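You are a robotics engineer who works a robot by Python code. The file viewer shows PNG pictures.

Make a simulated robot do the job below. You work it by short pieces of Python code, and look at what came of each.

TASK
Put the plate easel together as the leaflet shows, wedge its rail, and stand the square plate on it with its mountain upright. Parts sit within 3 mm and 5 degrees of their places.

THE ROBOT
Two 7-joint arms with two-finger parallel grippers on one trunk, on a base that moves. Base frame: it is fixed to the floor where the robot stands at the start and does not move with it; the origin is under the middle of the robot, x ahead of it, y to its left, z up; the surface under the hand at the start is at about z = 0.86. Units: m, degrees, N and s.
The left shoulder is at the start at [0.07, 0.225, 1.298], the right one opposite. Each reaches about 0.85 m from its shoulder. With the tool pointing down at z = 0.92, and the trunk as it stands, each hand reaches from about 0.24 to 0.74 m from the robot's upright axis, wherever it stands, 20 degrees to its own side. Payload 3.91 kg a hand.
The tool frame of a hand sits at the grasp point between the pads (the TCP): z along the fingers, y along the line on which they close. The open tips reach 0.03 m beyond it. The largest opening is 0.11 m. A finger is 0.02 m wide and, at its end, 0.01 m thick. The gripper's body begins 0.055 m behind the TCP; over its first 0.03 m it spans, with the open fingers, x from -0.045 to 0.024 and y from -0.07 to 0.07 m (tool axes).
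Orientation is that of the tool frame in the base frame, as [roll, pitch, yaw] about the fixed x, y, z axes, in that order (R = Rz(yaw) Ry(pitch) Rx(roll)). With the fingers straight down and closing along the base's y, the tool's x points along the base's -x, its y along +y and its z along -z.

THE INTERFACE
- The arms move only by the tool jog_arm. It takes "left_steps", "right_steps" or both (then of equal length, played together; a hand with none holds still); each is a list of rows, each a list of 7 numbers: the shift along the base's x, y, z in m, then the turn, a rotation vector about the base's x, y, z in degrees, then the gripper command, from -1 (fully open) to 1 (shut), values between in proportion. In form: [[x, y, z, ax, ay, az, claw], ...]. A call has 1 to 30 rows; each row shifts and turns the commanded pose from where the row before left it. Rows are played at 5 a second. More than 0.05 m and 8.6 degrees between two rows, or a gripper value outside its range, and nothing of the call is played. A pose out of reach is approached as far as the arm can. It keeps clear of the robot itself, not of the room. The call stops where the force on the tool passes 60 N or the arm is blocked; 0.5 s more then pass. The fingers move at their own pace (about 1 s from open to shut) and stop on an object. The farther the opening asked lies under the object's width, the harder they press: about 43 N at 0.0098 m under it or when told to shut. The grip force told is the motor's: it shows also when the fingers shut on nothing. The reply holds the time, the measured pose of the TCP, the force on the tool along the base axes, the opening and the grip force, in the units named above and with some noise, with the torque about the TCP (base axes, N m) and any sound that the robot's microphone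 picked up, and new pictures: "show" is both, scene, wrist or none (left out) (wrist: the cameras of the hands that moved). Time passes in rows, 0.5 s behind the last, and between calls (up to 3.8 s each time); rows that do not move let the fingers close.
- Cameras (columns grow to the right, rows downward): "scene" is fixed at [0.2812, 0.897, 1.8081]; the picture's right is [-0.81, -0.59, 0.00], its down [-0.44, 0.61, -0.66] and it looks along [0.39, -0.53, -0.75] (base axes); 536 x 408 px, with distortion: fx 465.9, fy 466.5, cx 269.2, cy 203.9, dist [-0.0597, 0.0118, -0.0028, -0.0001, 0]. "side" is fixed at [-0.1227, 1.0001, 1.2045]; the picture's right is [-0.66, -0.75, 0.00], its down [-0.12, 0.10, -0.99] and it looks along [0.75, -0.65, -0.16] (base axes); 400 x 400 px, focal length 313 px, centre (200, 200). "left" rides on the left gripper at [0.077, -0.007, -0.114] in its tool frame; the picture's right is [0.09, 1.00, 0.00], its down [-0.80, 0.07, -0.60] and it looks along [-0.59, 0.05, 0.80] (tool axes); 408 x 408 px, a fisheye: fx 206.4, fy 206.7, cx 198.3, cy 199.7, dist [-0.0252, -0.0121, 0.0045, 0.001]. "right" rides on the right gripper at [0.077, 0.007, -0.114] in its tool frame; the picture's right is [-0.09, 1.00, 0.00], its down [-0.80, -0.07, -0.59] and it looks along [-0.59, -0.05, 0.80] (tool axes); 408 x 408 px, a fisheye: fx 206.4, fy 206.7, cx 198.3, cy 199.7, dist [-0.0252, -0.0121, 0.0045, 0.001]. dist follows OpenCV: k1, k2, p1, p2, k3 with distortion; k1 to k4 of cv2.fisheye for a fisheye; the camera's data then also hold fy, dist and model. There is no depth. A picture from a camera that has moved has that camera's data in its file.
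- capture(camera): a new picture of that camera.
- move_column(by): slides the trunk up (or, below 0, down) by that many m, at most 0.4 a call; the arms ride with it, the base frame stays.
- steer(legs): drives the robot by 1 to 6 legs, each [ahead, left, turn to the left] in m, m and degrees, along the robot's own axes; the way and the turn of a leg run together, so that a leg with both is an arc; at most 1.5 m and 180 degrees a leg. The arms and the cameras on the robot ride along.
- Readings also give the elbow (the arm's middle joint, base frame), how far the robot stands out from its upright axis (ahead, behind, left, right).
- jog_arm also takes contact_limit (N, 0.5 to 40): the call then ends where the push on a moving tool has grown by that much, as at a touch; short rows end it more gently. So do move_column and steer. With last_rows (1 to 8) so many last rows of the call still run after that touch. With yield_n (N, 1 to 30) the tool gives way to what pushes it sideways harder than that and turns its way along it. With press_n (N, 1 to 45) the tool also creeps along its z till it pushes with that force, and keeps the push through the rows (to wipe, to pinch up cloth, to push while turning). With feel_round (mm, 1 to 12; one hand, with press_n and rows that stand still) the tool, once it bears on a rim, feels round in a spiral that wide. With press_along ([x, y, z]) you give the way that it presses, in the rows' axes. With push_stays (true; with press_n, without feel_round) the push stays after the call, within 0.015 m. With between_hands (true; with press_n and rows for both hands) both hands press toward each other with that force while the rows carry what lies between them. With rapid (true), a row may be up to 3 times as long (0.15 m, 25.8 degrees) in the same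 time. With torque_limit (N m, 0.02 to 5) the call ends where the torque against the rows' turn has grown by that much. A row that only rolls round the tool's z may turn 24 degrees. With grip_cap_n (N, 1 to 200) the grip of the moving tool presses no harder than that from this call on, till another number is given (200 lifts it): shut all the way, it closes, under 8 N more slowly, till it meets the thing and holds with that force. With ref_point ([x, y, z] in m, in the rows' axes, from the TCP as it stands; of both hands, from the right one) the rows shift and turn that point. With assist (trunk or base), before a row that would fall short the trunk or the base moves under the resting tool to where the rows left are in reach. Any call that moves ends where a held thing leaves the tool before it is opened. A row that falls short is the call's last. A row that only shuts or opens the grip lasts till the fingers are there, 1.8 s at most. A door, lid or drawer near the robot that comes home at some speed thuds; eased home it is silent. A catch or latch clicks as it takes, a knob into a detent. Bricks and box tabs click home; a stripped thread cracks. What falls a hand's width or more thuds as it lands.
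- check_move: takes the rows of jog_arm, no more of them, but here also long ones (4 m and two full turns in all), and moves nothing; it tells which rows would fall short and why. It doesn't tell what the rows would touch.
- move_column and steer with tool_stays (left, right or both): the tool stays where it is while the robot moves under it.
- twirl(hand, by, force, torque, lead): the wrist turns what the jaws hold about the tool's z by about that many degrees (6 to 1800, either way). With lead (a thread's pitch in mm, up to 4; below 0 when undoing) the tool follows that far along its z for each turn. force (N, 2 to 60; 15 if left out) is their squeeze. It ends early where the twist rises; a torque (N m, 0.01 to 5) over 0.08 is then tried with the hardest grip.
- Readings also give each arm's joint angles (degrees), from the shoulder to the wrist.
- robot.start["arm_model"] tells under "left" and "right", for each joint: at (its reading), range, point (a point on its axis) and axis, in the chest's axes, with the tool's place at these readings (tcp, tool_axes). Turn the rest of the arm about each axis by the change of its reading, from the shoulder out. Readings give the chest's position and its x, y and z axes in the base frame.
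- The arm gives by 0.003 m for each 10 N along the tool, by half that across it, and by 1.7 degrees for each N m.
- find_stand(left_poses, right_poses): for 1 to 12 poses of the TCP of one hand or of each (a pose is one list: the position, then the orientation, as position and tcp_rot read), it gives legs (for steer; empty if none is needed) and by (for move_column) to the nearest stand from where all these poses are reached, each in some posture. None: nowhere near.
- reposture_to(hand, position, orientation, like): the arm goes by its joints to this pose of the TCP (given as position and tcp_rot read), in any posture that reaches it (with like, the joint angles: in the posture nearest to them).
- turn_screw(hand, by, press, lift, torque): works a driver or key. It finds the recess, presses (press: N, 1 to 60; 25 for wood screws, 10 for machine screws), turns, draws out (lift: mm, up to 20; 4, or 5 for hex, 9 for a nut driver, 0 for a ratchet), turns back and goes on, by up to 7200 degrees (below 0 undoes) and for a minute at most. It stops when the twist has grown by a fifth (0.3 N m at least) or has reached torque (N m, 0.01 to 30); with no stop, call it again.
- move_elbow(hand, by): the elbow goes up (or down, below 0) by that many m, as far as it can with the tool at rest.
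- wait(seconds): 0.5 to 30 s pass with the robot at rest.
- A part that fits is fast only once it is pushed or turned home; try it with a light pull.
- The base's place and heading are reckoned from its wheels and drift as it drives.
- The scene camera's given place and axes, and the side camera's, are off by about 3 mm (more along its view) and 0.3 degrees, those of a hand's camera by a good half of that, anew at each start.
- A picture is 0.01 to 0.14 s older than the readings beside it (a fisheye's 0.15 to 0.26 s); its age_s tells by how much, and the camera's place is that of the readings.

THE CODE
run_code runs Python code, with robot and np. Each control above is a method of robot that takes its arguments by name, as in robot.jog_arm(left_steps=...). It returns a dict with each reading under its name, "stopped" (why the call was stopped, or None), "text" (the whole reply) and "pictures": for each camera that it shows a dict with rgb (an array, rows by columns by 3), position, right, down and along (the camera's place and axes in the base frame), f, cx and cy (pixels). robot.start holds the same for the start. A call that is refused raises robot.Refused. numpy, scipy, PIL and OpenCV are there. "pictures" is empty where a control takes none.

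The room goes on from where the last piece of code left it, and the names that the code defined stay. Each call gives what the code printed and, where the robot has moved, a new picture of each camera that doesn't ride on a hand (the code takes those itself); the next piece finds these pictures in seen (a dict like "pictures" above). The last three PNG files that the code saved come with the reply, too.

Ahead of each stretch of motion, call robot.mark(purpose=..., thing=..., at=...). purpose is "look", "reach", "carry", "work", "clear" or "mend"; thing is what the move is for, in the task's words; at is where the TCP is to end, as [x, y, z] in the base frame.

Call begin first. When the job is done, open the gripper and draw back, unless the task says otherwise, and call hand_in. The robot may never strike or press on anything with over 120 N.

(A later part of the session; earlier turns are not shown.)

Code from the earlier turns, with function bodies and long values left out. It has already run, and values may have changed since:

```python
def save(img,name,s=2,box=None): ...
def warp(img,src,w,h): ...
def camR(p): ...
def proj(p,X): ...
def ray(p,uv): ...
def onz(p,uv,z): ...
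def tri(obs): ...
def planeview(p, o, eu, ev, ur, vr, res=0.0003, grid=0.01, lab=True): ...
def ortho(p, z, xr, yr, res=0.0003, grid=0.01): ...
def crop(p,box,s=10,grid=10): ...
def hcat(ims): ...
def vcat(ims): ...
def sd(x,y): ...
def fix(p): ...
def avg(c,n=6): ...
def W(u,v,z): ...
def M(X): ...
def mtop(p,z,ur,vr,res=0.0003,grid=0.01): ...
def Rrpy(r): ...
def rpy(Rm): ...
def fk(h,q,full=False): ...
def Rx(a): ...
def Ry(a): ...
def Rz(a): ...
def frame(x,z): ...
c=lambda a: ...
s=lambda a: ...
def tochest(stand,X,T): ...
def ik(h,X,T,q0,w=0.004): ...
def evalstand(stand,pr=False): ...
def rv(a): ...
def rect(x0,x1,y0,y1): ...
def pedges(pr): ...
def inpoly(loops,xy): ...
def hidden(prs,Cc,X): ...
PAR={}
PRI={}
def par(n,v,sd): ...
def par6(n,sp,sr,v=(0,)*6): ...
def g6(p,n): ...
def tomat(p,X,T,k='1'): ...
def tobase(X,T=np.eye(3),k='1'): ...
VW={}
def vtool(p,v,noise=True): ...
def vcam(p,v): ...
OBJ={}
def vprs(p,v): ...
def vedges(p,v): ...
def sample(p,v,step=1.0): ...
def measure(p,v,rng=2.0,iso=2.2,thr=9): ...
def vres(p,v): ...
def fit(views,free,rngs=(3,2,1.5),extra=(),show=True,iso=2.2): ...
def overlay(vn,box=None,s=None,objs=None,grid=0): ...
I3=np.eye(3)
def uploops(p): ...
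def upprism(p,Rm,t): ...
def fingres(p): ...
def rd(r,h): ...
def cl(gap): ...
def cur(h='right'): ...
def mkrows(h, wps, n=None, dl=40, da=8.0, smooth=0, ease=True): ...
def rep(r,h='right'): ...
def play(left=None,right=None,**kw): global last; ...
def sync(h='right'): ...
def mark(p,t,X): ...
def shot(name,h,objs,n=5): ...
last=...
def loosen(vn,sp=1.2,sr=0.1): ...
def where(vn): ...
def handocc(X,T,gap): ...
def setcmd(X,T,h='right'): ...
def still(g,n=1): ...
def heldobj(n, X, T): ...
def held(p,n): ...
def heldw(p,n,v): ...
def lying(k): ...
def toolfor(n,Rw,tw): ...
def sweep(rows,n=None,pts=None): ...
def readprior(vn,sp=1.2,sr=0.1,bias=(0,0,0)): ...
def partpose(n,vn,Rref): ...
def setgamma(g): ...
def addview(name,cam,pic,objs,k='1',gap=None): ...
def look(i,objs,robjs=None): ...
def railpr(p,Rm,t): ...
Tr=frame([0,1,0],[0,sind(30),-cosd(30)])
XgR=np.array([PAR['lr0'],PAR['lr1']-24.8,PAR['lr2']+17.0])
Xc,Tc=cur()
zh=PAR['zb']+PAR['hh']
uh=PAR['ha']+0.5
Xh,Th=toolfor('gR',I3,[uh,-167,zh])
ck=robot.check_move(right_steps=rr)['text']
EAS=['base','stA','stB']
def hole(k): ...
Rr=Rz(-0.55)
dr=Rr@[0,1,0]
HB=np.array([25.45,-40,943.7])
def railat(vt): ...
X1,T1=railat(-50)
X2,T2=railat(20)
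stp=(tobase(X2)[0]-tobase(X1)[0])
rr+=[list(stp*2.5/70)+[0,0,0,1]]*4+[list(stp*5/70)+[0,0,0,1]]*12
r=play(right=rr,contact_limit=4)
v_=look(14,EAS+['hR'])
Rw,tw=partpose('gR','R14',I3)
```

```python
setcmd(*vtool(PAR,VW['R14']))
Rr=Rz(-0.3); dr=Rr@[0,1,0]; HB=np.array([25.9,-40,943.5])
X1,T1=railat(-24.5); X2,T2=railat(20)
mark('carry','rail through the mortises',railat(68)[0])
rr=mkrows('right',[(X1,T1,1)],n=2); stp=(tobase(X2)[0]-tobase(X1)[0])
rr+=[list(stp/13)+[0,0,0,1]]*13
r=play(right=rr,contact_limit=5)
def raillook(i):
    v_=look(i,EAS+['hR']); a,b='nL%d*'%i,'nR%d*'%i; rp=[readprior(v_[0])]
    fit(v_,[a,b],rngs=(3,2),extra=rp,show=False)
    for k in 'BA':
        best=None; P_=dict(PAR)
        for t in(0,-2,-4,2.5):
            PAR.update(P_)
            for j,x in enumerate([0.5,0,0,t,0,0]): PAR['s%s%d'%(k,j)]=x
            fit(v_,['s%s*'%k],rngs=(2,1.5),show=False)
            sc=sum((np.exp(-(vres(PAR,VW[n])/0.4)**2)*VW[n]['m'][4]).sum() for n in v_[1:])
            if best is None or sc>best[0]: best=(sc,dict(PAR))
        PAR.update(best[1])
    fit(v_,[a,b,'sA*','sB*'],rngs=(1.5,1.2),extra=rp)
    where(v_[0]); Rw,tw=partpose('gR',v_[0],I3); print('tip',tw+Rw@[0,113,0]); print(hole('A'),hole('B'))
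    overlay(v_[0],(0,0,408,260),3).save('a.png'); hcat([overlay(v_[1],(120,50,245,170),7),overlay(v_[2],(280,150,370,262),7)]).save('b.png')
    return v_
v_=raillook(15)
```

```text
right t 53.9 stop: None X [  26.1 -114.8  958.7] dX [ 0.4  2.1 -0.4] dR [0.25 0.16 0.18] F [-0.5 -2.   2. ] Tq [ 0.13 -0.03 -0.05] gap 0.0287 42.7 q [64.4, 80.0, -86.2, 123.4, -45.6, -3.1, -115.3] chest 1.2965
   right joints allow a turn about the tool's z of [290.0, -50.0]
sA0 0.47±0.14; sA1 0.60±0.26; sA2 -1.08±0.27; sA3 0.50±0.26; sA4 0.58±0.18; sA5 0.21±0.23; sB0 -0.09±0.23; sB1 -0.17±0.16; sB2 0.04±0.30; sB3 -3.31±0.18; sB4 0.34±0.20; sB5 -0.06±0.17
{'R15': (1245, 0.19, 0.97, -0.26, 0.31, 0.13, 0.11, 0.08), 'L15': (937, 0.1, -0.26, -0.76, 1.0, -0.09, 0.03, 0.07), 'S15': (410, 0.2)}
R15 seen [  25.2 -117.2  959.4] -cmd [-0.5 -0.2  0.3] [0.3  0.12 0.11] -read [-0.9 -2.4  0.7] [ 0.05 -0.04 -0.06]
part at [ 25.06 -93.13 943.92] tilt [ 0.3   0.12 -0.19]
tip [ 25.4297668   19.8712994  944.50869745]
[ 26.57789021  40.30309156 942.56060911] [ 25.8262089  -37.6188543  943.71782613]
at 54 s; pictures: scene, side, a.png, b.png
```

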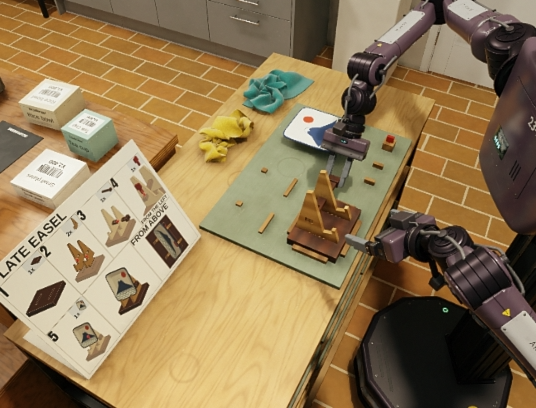

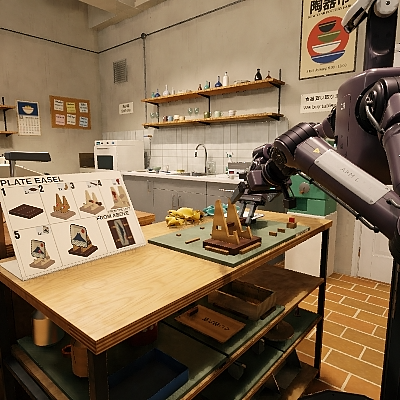

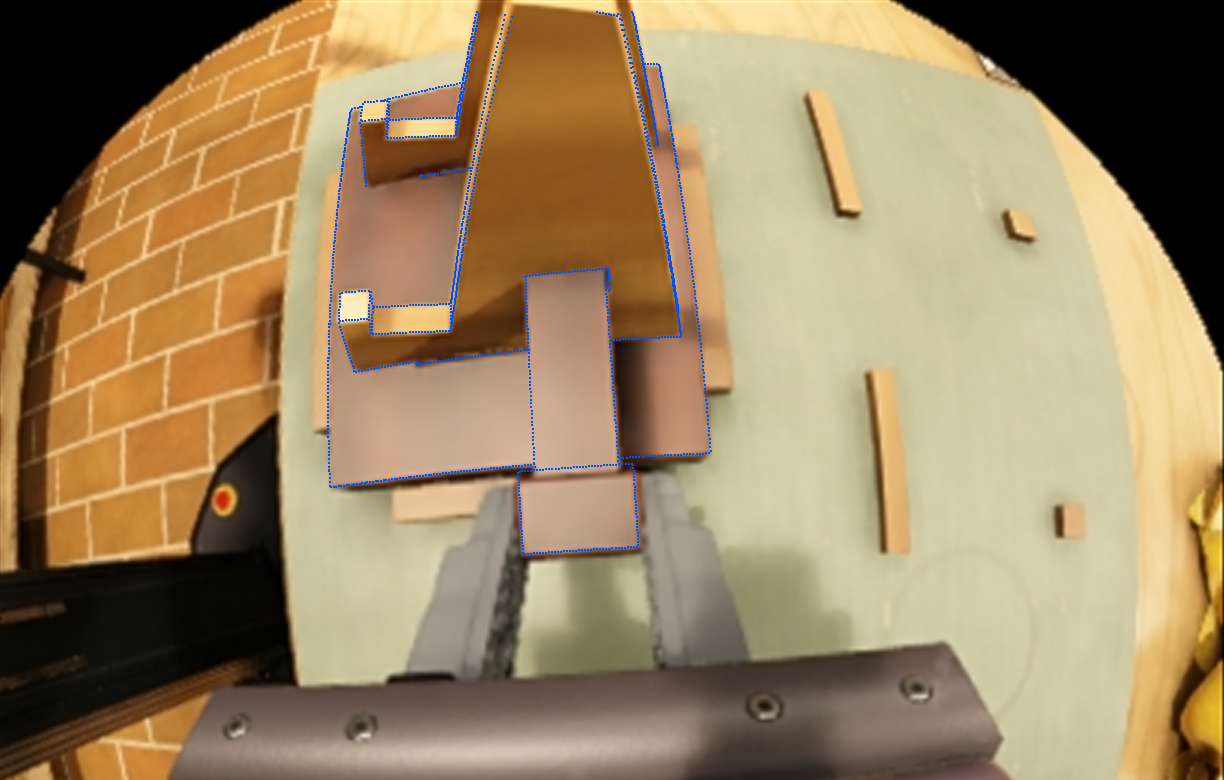

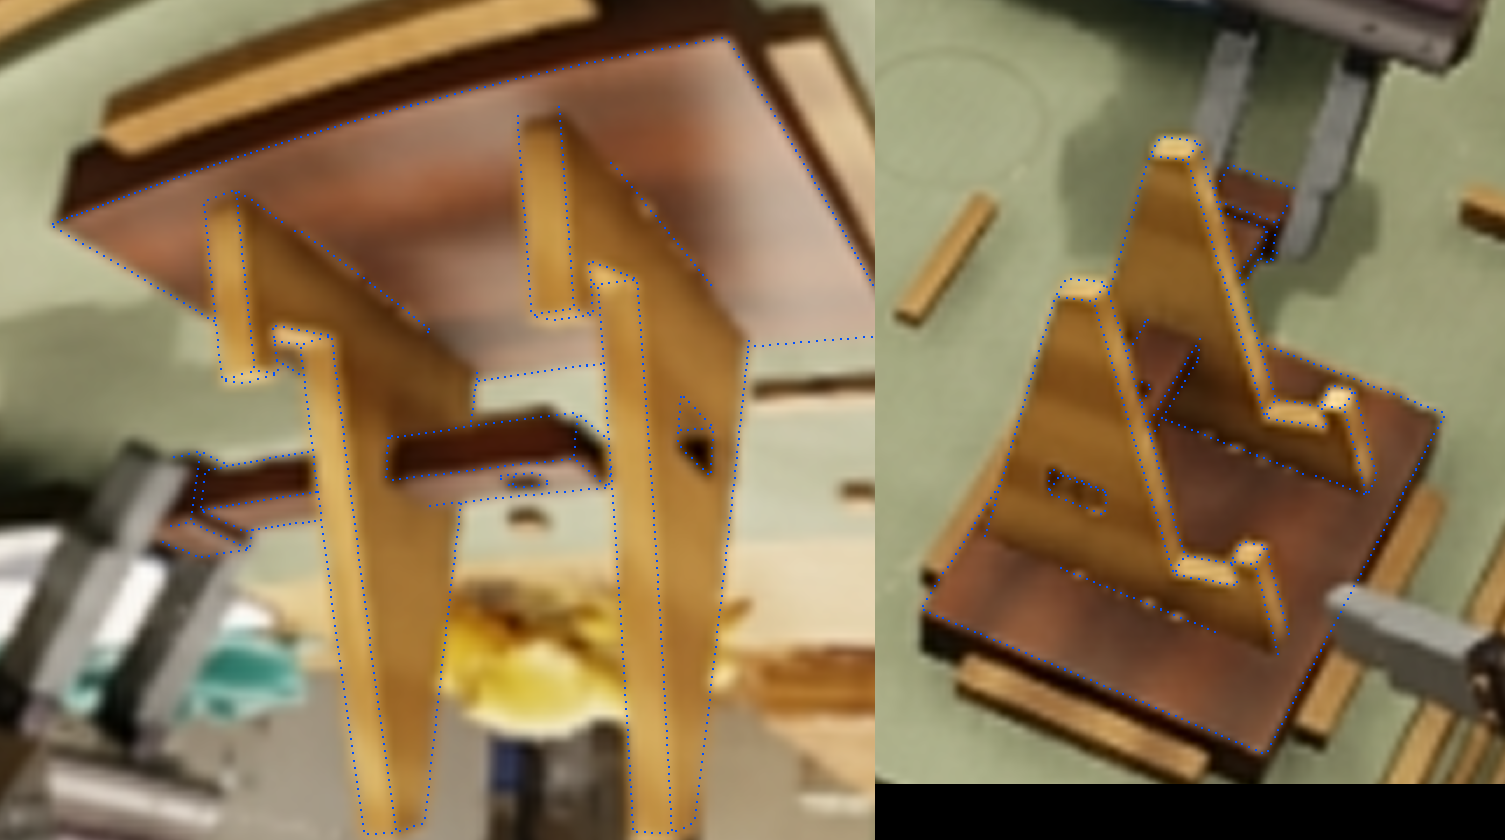

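```python
Rr=Rz(-0.7); dr=Rr@[0,1,0]; HB=np.array([26.2,-40,943.9])
X1,T1=railat(25); X2,T2=railat(70)
rr=mkrows('right',[(X1,T1,1)],n=2); stp=(tobase(X2)[0]-tobase(X1)[0])
rr+=[list(stp/15)+[0,0,0,1]]*15
r=play(right=rr,contact_limit=5)
v_=raillook(16)
```

```text
right t 56.0 stop: stopped in row 8 (right hand): the force on the tool changed by as much as was asked; the commanded pose now lies on the row's line, as far along as the tool got X [ 25.1 -98.7 957.4] dX [ -1.  -31.7  -2.1] dR [ 0.15 -0.1   0.02] F [ 0.1 -1.2  1.1] Tq [ 0.05  0.01 -0.04] gap 0.0287 43.0 q [64.5, 76.8, -85.6, 122.7, -46.3, -5.1, -113.0] chest 1.2965
   right joints allow a turn about the tool's z of [280.0, -60.0]
   stopped in row 8 (right hand) the force on the tool changed by as much as was asked; the commanded pose now lies on the row's line, as far along as the tool got
sA0 0.43±0.13; sA1 0.92±0.23; sA2 -0.32±0.24; sA3 -0.45±0.22; sA4 0.36±0.15; sA5 0.03±0.21; sB0 0.24±0.17; sB1 0.63±0.15; sB2 1.36±0.32; sB3 -0.49±0.12; sB4 0.10±0.09; sB5 0.01±0.15
{'R16': (1340, 0.19, 0.5, 2.43, 0.11, 0.14, 0.03, 0.1), 'L16': (919, 0.11, -0.26, -0.78, 0.83, -0.08, 0.01, 0.06), 'S16': (381, 0.2)}
R16 seen [ 25.4 -98.8 959.3] -cmd [ 0.4 -0.1  1.9] [ 0.04  0.04 -0.07] -read [ 0.4 -0.1  1.9] [ 0.04  0.04 -0.07]
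part at [ 25.58 -74.76 943.78] tilt [ 0.2  -0.06 -0.75]
tip [ 27.06051794  38.22649511 944.16233612]
[ 26.36045421  41.28241364 943.41516758] [ 25.97070454 -38.98778002 945.21370961]
at 56 s; pictures: scene, side, a.png, b.png
```

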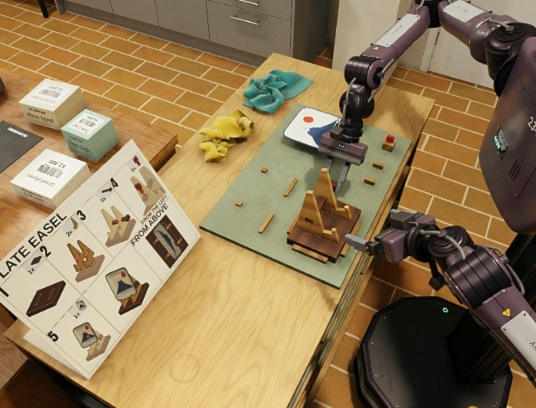

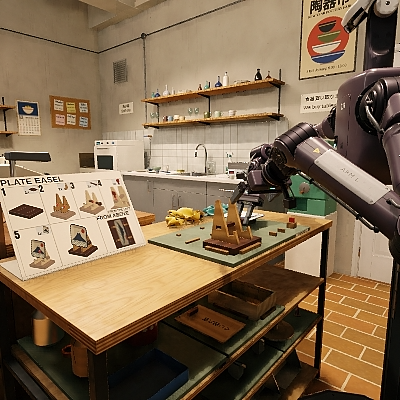

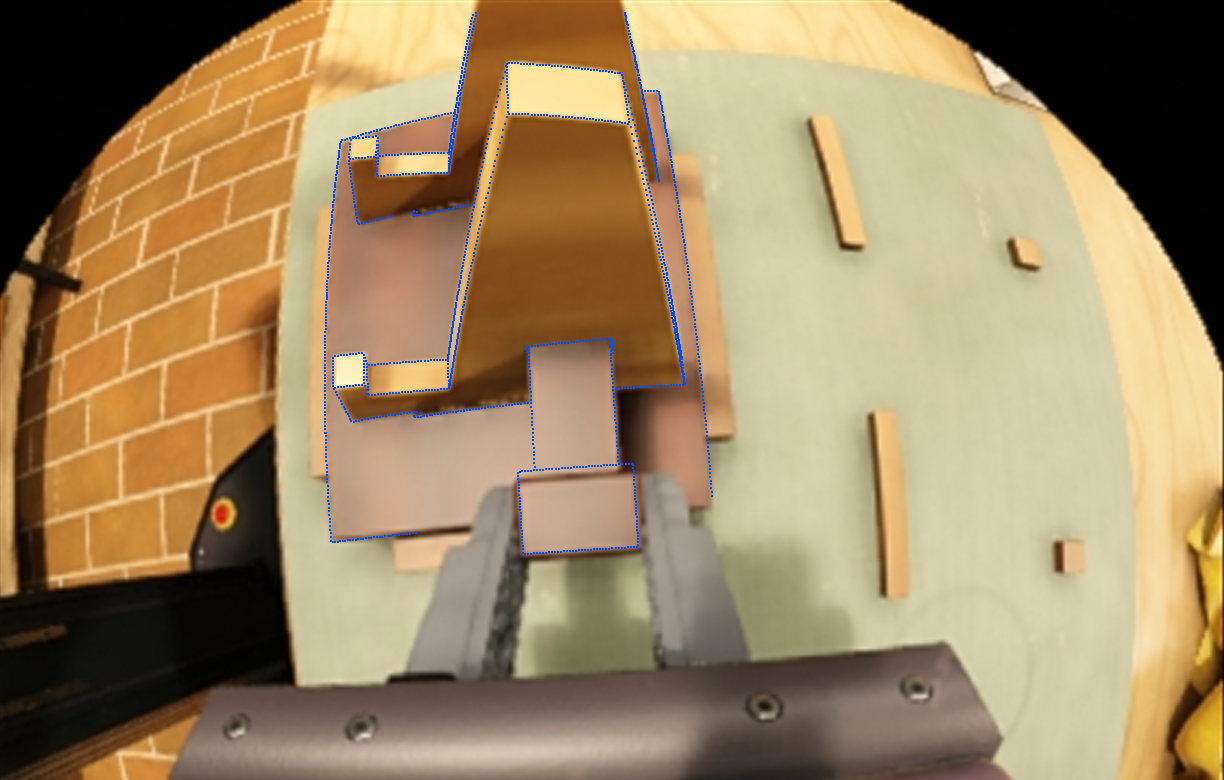

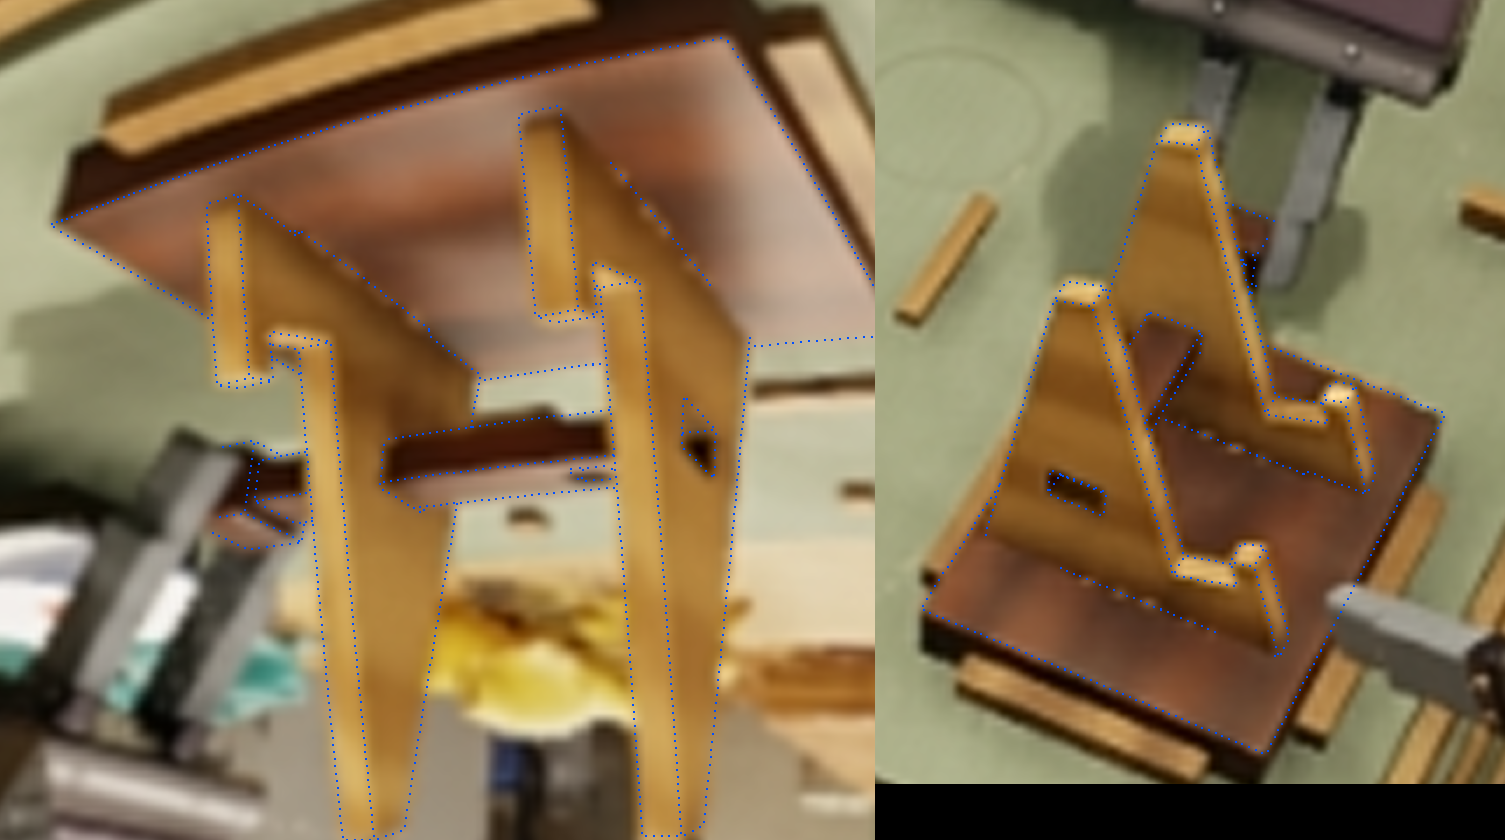

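```python
def wrench(n=4):
    global last
    F=[];Tq=[]
    for i in range(n):
        r=robot.wait(seconds=0.5); last=r; F.append(r.get('right_mean force',r['right_contact_force'])); Tq.append(r['right_torque'])
    Rm=Rz(PAR['yaw1']); print((np.array(F)@Rm).round(1).tolist(),(np.array(Tq)@Rm).round(2).tolist()); print('F',(np.mean(F,0)@Rm).round(2),'T',(np.mean(Tq,0)@Rm).round(3))
wrench(3)
hcat([crop(VW['L15']['pic'],(185,100,220,125),20,0).rotate(180),overlay('L15',(185,100,220,125),20).rotate(180)]).save('a.png')
hcat([crop(VW['S16']['pic'],(298,210,322,230),25,0),overlay('S16',(298,210,322,230),25)]).save('b.png')
```

```text
[[0.4, -0.1, 1.2], [0.6, -0.8, 1.7], [0.5, -0.8, 2.3]] [[0.06, 0.0, -0.04], [0.12, -0.02, -0.04], [0.09, -0.0, -0.04]]
F [ 0.49 -0.56  1.77] T [ 0.09  -0.007 -0.04 ]
at 58 s; pictures: scene, side, a.png, b.png
```

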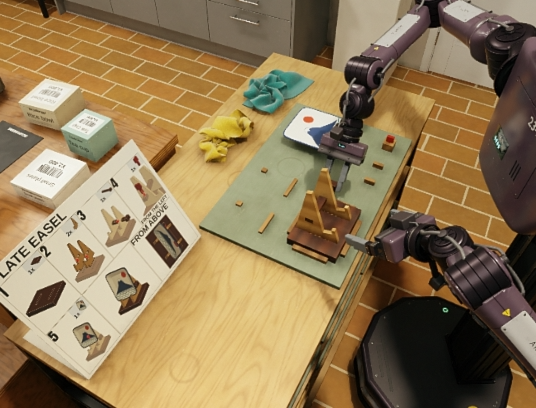

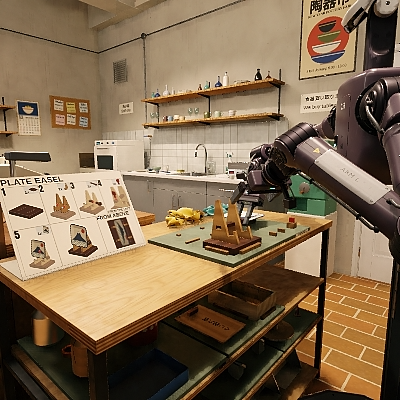

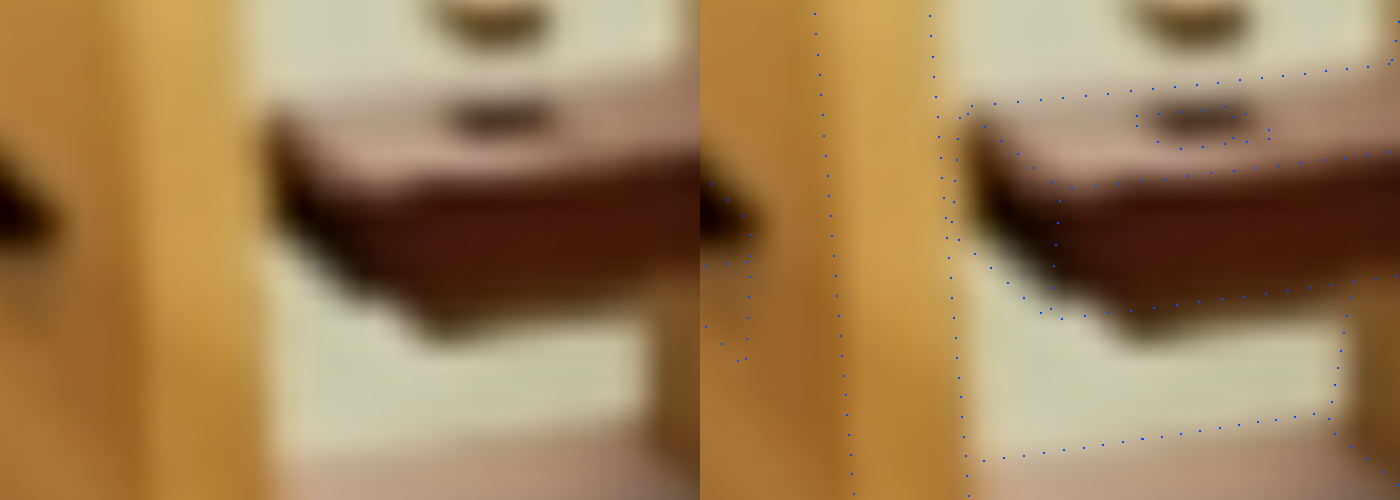

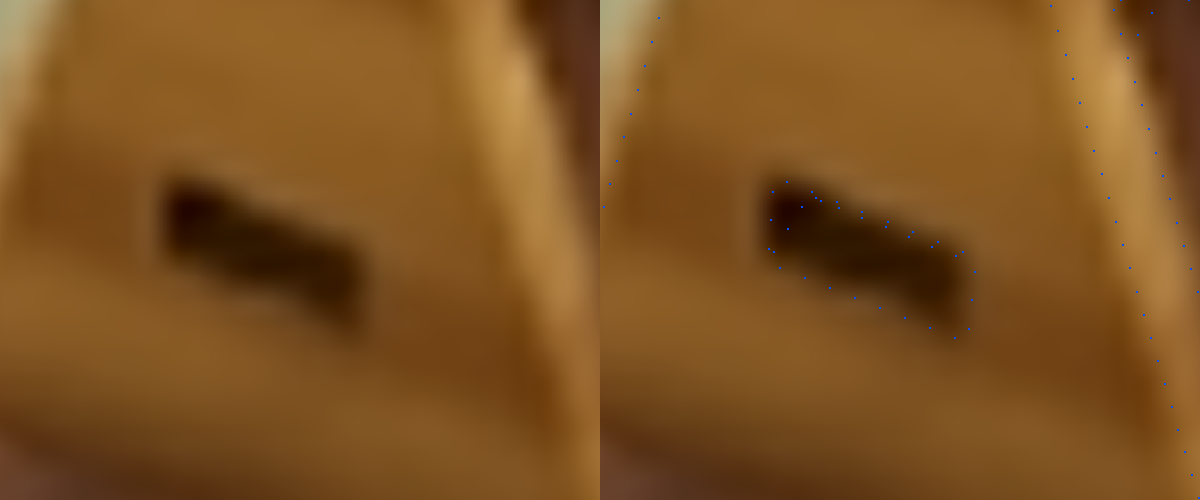

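```python
setcmd(*vtool(PAR,VW['R16']))
def step(d,rot=(0,0,0),n=1,g=1,hold=0,**kw):
    Xc,Tc=cur(); return play(right=mkrows('right',[(Xc+d,rv(rot)@Tc,g)],n=n,ease=False)+still(g,hold),**kw)
Xc,Tc=cur()
r=play(right=mkrows('right',[(Xc+[0.3,0.3,0.6],Tc,1)],n=1)+[list(Rz(PAR['yaw1'])@[0,0.0013,0])+[0,0,0,1]]*3+still(1,2))
print(np.array(r['right_mean force'])@Rz(PAR['yaw1']))
v_=raillook(17)
```

```text
right t 58.8 stop: None X [ 24.5 -95.6 958.4] dX [-1.2 -1.1 -1.5] dR [-0.04 -0.04  0.07] F [-1.2 -2.5  1.4] Tq [ 0.06 -0.01  0.01] gap 0.0287 43.1 q [64.6, 76.1, -85.5, 122.5, -46.6, -5.2, -112.7] chest 1.2965
   left_mean force [0.02, -0.04, -0.25]
   right_mean force [-0.21, -2.05, 2.32]
   right joints allow a turn about the tool's z of [280.0, -60.0]
[-0.52596534 -1.99247596  2.32      ]
sA0 0.45±0.14; sA1 0.97±0.22; sA2 -0.33±0.25; sA3 -3.06±0.21; sA4 0.45±0.16; sA5 0.23±0.21; sB0 0.12±0.19; sB1 0.79±0.14; sB2 0.75±0.28; sB3 -2.93±0.12; sB4 0.19±0.09; sB5 0.20±0.14
{'R17': (1334, 0.19, -0.03, 0.96, 0.62, 0.07, 0.05, 0.0), 'L17': (922, 0.11, -0.29, -1.01, -0.79, -0.02, 0.05, -0.0), 'S17': (402, 0.2)}
R17 seen [ 25.4 -96.2 959.5] -cmd [-0.3 -1.6 -0.4] [-0.02  0.04  0.14] -read [ 0.9 -0.6  1.1] [0.02 0.07 0.07]
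part at [ 25.52 -72.18 943.97] tilt [ 0.18 -0.02 -0.61]
tip [ 26.71923779  40.81029534 944.31871615]
[ 26.4503968   43.45247081 943.30518625] [ 25.92260789 -36.83828175 944.50917694]
at 59 s; pictures: scene, side, a.png, b.png
```

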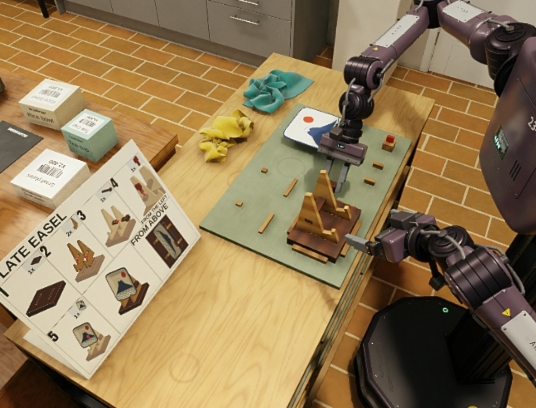

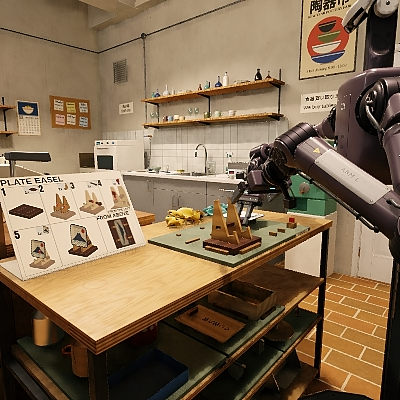

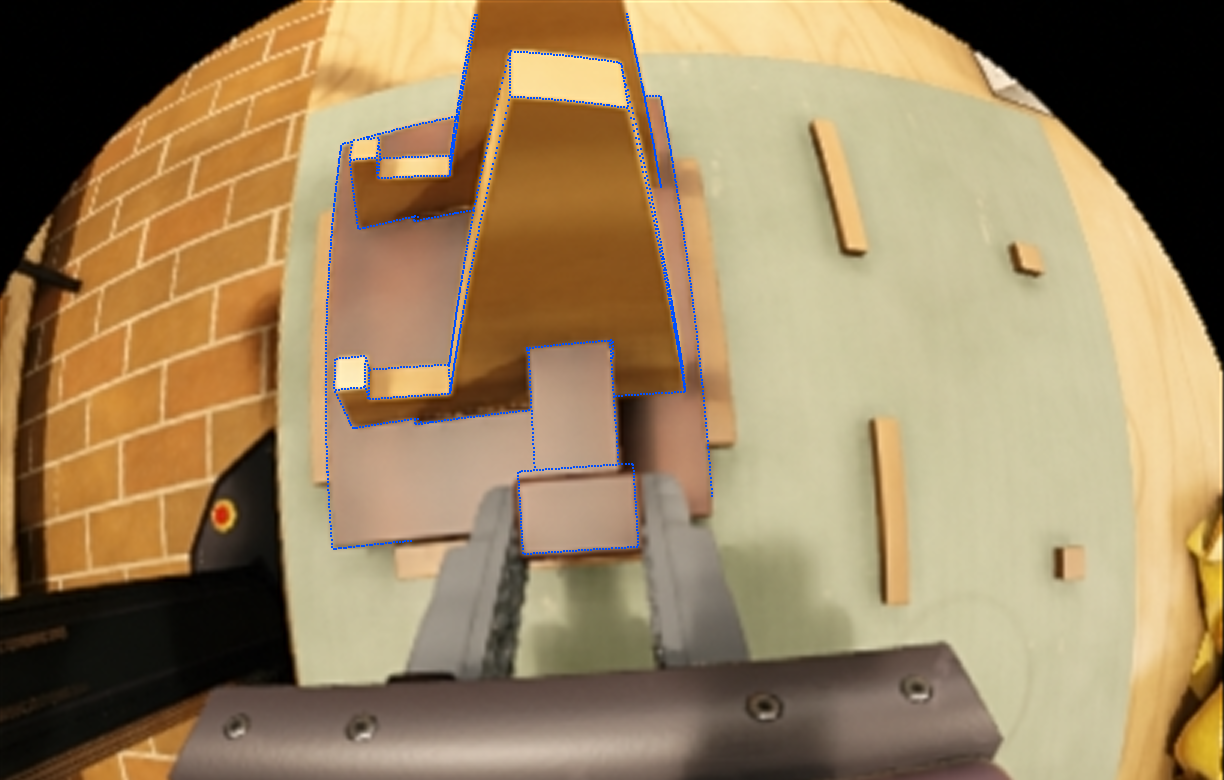

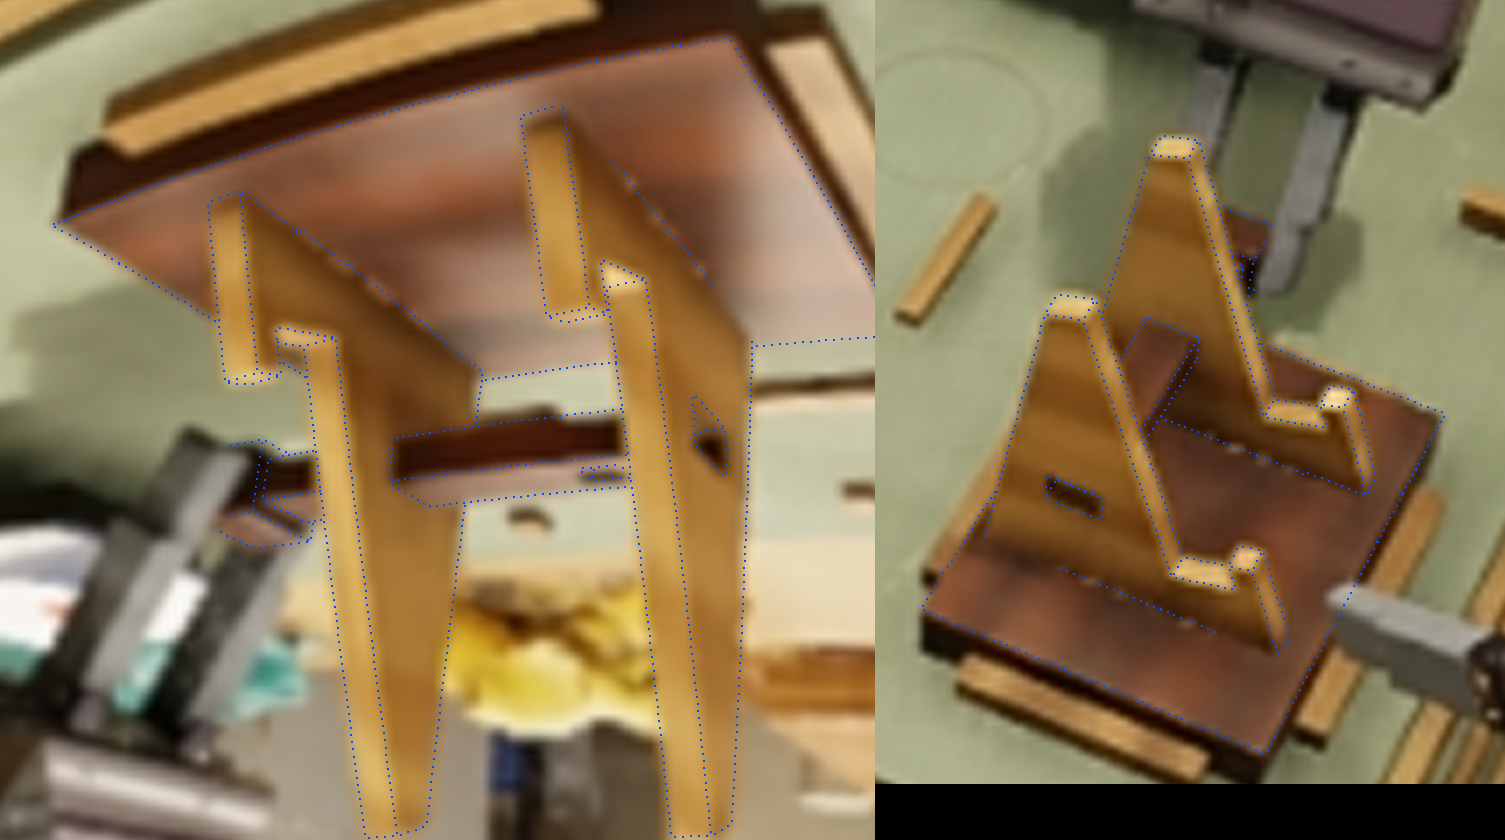

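```python
def about(Xc,Tc,piv,rot,d=(0,0,0)):
    Rm=rv(rot); piv=np.array(piv,float); return piv+Rm@(Xc-piv)+d,Rm@Tc
def lin(d,n,g=1): return [list(Rz(PAR['yaw1'])@np.array(d)/1000/n)+[0,0,0,g]]*n
X1,T1=about(*cur(),[26,-42,944],[-0.55,0,0],[0,-0.5,0.4])
r=play(right=mkrows('right',[(X1,T1,1)],n=2)+lin([0,8,0],6),contact_limit=6)
v_=raillook(18)
```

```text
right t 60.7 stop: None X [ 24.3 -88.  959.3] dX [-1.4 -1.1 -1.5] dR [-0.19  0.22  0.12] F [-0.4 -1.5  0.9] Tq [0.05 0.   0.  ] gap 0.0287 42.8 q [65.0, 74.2, -85.1, 121.9, -48.0, -5.9, -111.3] chest 1.2965
   right joints allow a turn about the tool's z of [280.0, -60.0]
sA0 0.39±0.13; sA1 0.94±0.22; sA2 -0.24±0.24; sA3 -2.79±0.21; sA4 0.52±0.14; sA5 0.29±0.21; sB0 0.20±0.14; sB1 0.38±0.20; sB2 0.05±0.27; sB3 0.61±0.16; sB4 0.14±0.09; sB5 0.05±0.23
{'R18': (1389, 0.2, 0.6, 0.23, -0.17, 0.03, -0.03, 0.13), 'L18': (895, 0.1, -0.49, -0.8, -0.76, -0.02, 0.04, 0.03), 'S18': (362, 0.2)}
R18 seen [ 25.9 -89.5 960.2] -cmd [ 0.2 -2.5 -0.6] [-0.1   0.23  0.22] -read [ 1.6 -1.5  0.9] [0.1  0.01 0.1 ]
part at [ 25.89 -65.63 944.44] tilt [-0.45  0.17 -0.53]
tip [ 26.93186164  47.36000563 943.54562525]
[ 26.44813212  43.23917912 943.36412729] [ 25.96473724 -40.0751095  943.88533486]
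at 61 s; pictures: scene, side, a.png, b.png
```

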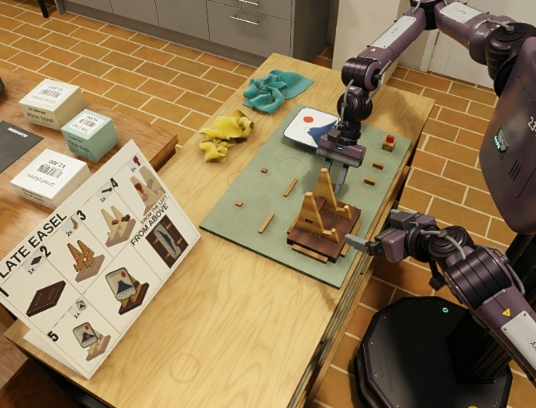

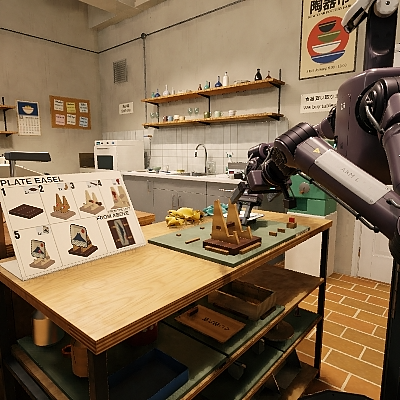

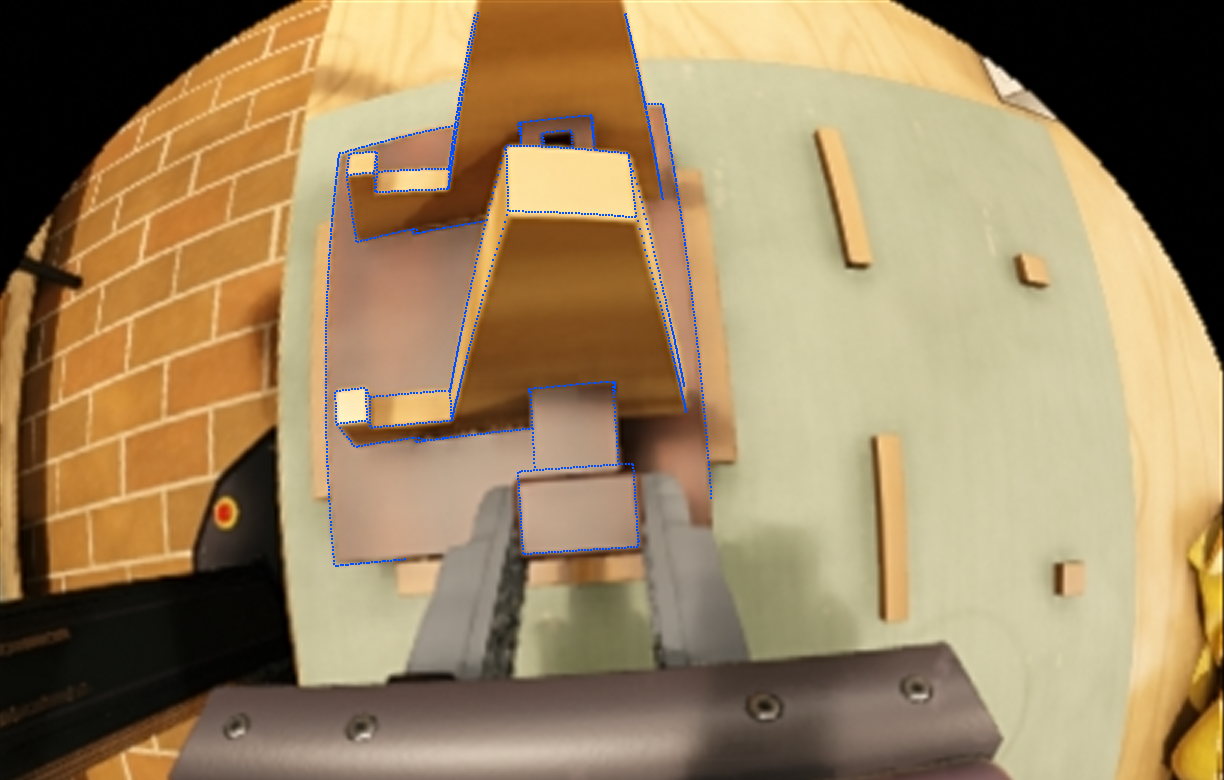

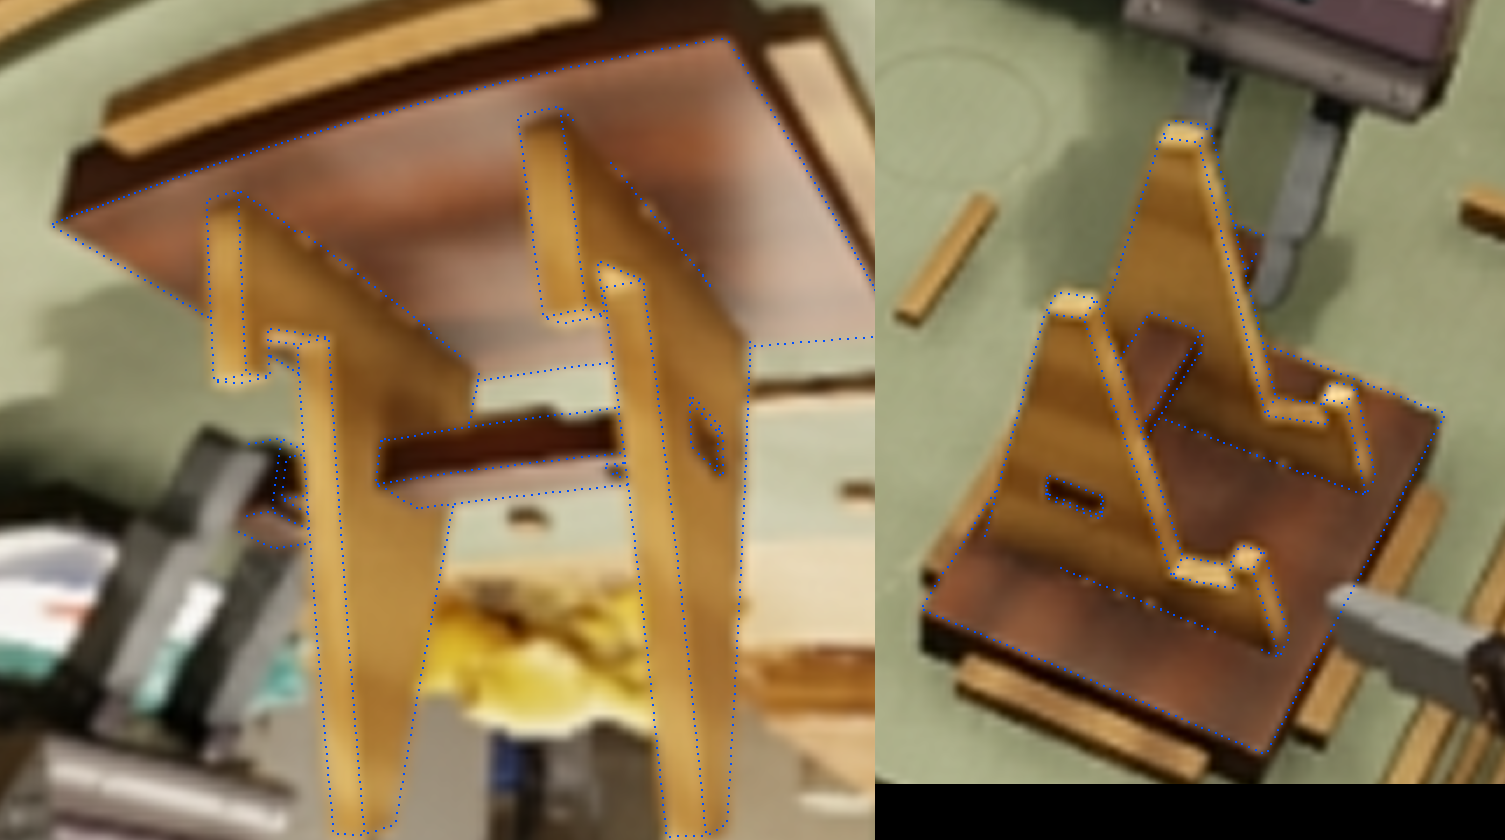

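```python
setcmd(*vtool(PAR,VW['R18']))
X1,T1=about(*cur(),[26,-42,944],[0.15,0,0],[0,3,0.0])
mark('work','rail, pushed home',cur()[0]+[0,21,0])
r=play(right=mkrows('right',[(X1,T1,1)],n=1)+lin([0,20.5,0],8),contact_limit=6)
v_=raillook(19)
```

```text
right t 62.8 stop: None X [ 24.7 -64.7 959.6] dX [-1.2  1.3 -0.5] dR [-0.25 -0.01  0.  ] F [ 0.7 -0.3  1. ] Tq [ 0.01 -0.02  0.05] gap 0.0287 43.1 q [65.5, 69.7, -84.6, 120.1, -49.3, -7.5, -109.1] chest 1.2965
   right joints allow a turn about the tool's z of [280.0, -60.0]
sA0 0.21±0.14; sA1 0.78±0.26; sA2 -0.83±0.26; sA3 -1.41±0.26; sA4 0.69±0.23; sA5 -0.12±0.26; sB0 0.26±0.14; sB1 0.82±0.25; sB2 -0.37±0.28; sB3 -0.73±0.22; sB4 -0.01±0.09; sB5 0.14±0.27
{'R19': (1247, 0.18, -0.03, 1.07, 0.71, 0.0, 0.07, 0.06), 'L19': (924, 0.11, -0.46, -0.91, -1.0, 0.01, 0.0, -0.0), 'S19': (368, 0.23)}
R19 seen [ 26.  -66.8 960.3] -cmd [ 0.1 -0.8  0.2] [-0.27  0.06  0.03] -read [ 1.3 -2.1  0.7] [-0.02  0.07  0.03]
part at [ 25.98 -42.99 944.49] tilt [-0.57  0.22 -0.5 ]
tip [ 26.96557938  70.00135867 943.35663351]
[ 26.40340738  41.82856284 942.7469697 ] [ 25.9076968  -38.55012179 943.53261341]
at 63 s; pictures: scene, side, a.png, b.png
```

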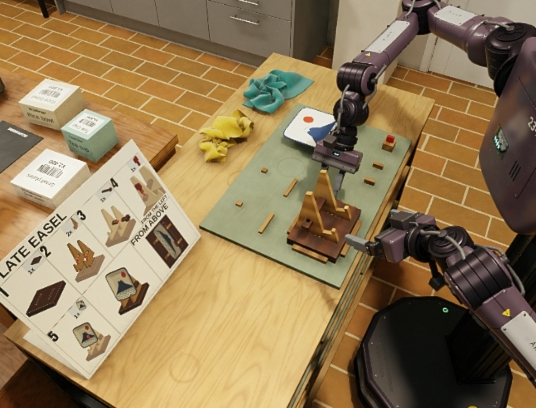

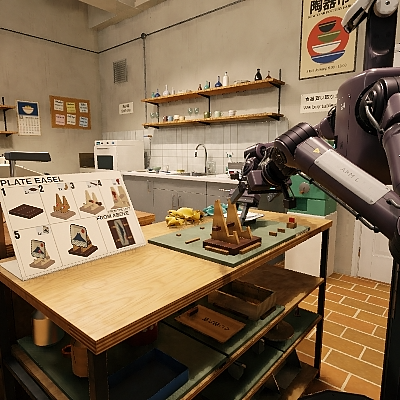

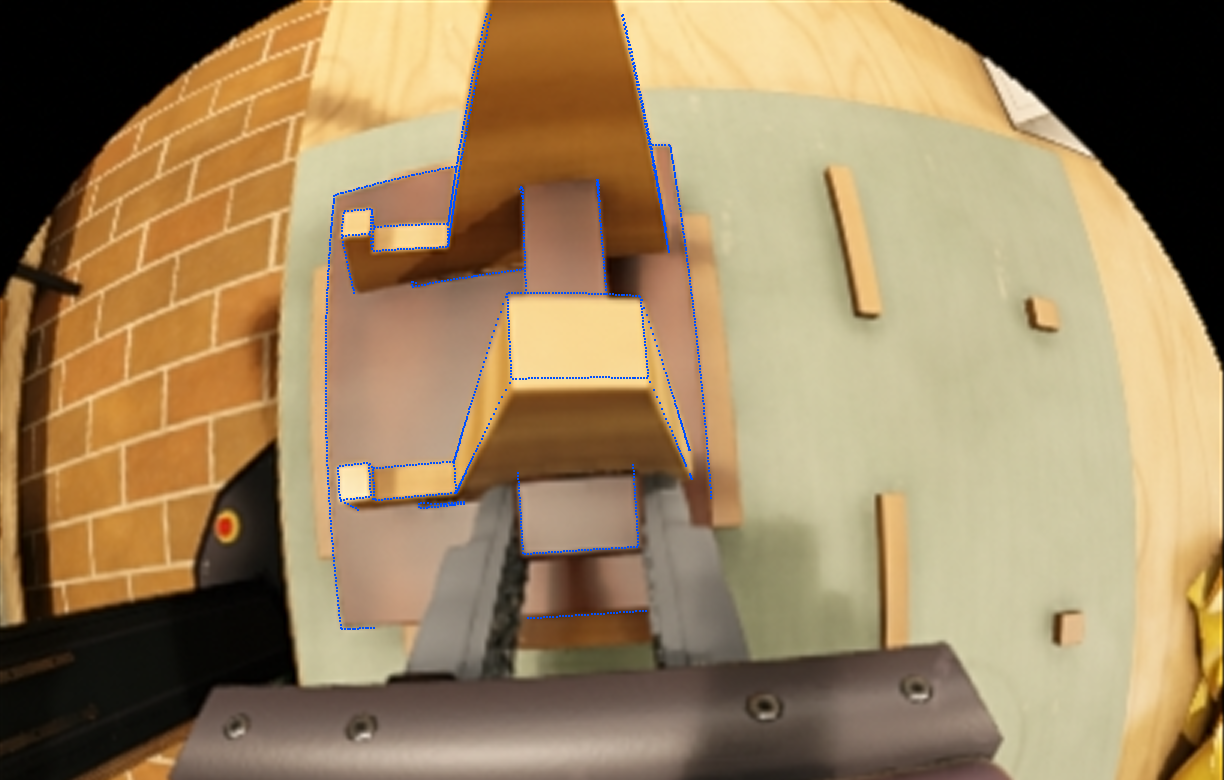

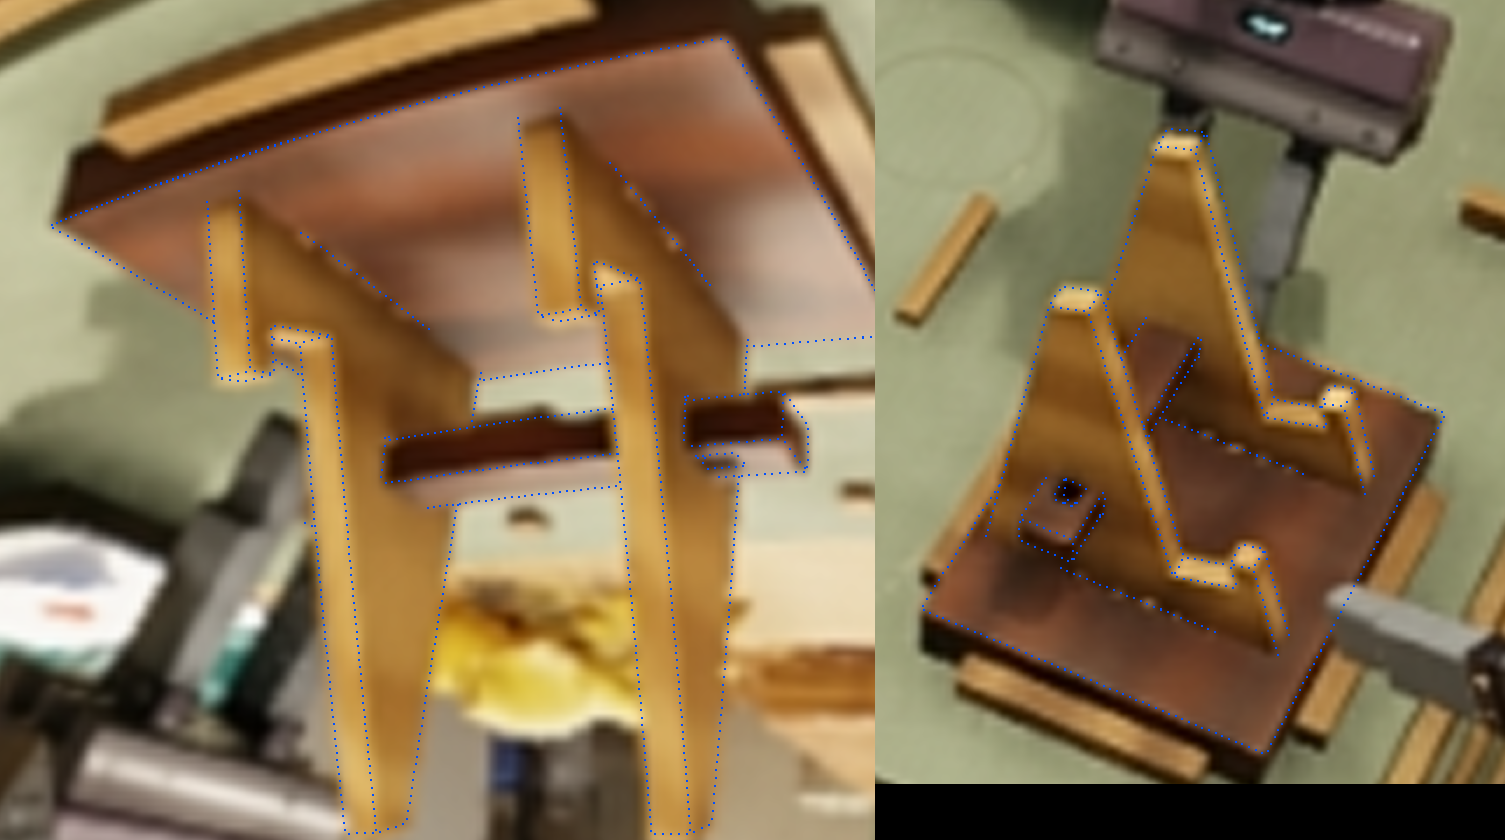

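```python
for n,v0,e in [('ww',12,2),('wt',5,1.5),('wh',20,3),('lw0',-44.5,3),('lw1',-371,3),('lw2',919,3),('lw3',0,1),('kb',16.5,2),('kz',898,3),('k0',-44.5,2),('k1',-370.5,2)]: par(n,v0,e)
PAR['zm']=874; PRI['zm']=(874,3)
def wedgepr(p,Rm,t): return [([rect(-p['ww'],p['ww'],-p['wt'],p['wt'])],-p['wh'],0,Rm,t)]
OBJ['lyW']=lambda p,v:wedgepr(p,Rz(p['lw3']),np.array([p['lw0'],p['lw1'],p['lw2']]))
OBJ['blk']=lambda p,v:[([rect(-p['kb'],p['kb'],-p['kb'],p['kb'])],p['zm'],p['kz'],I3,np.array([p['k0'],p['k1'],0]))]
wv=['R0','L0','L2','S7']
for vn in wv: VW[vn]['objs']=VW[vn]['objs']+['lyW','blk']
fit(wv,['lw0','lw1','lw2','k0','k1','kz','zm'],rngs=(2.5,2),iso=1.6)
fit(wv,['lw0','lw1','lw2','k0','k1','kz','zm','kb','ww','wt','wh'],rngs=(1.5,1.2),iso=1.6)
o=['lyW','blk']
vcat([hcat([overlay(vn,s=14,objs=o) for vn in wv[:3]]),hcat([overlay('S7',s=14,objs=o),crop(VW['R2']['pic'],(372,220,408,260),14,0)])]).save('a.png')
a=VW['R5']['pic']; crop(a,(335,55,405,125),14,0).save('b.png')
```

```text
zm 875.36±0.76; lw0 -46.12±0.91; lw1 -370.03±0.60; lw2 917.45±1.05; kz 898.76±0.72; k0 -44.65±0.39; k1 -369.87±0.66
{'R0': (773, 0.1), 'L0': (776, 0.1), 'L2': (989, 0.1), 'S7': (593, 0.2)}
zm 874.94±0.89; ww 10.76±0.70; wt 4.77±0.48; wh 20.00±3.00; lw0 -44.79±0.82; lw1 -370.17±0.65; lw2 917.41±0.91; kb 16.05±0.33; kz 898.30±0.87; k0 -44.84±0.42; k1 -369.95±0.75
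{'R0': (770, 0.1), 'L0': (792, 0.1), 'L2': (1035, 0.1), 'S7': (524, 0.2)}
at 63 s; pictures: a.png, b.png
```

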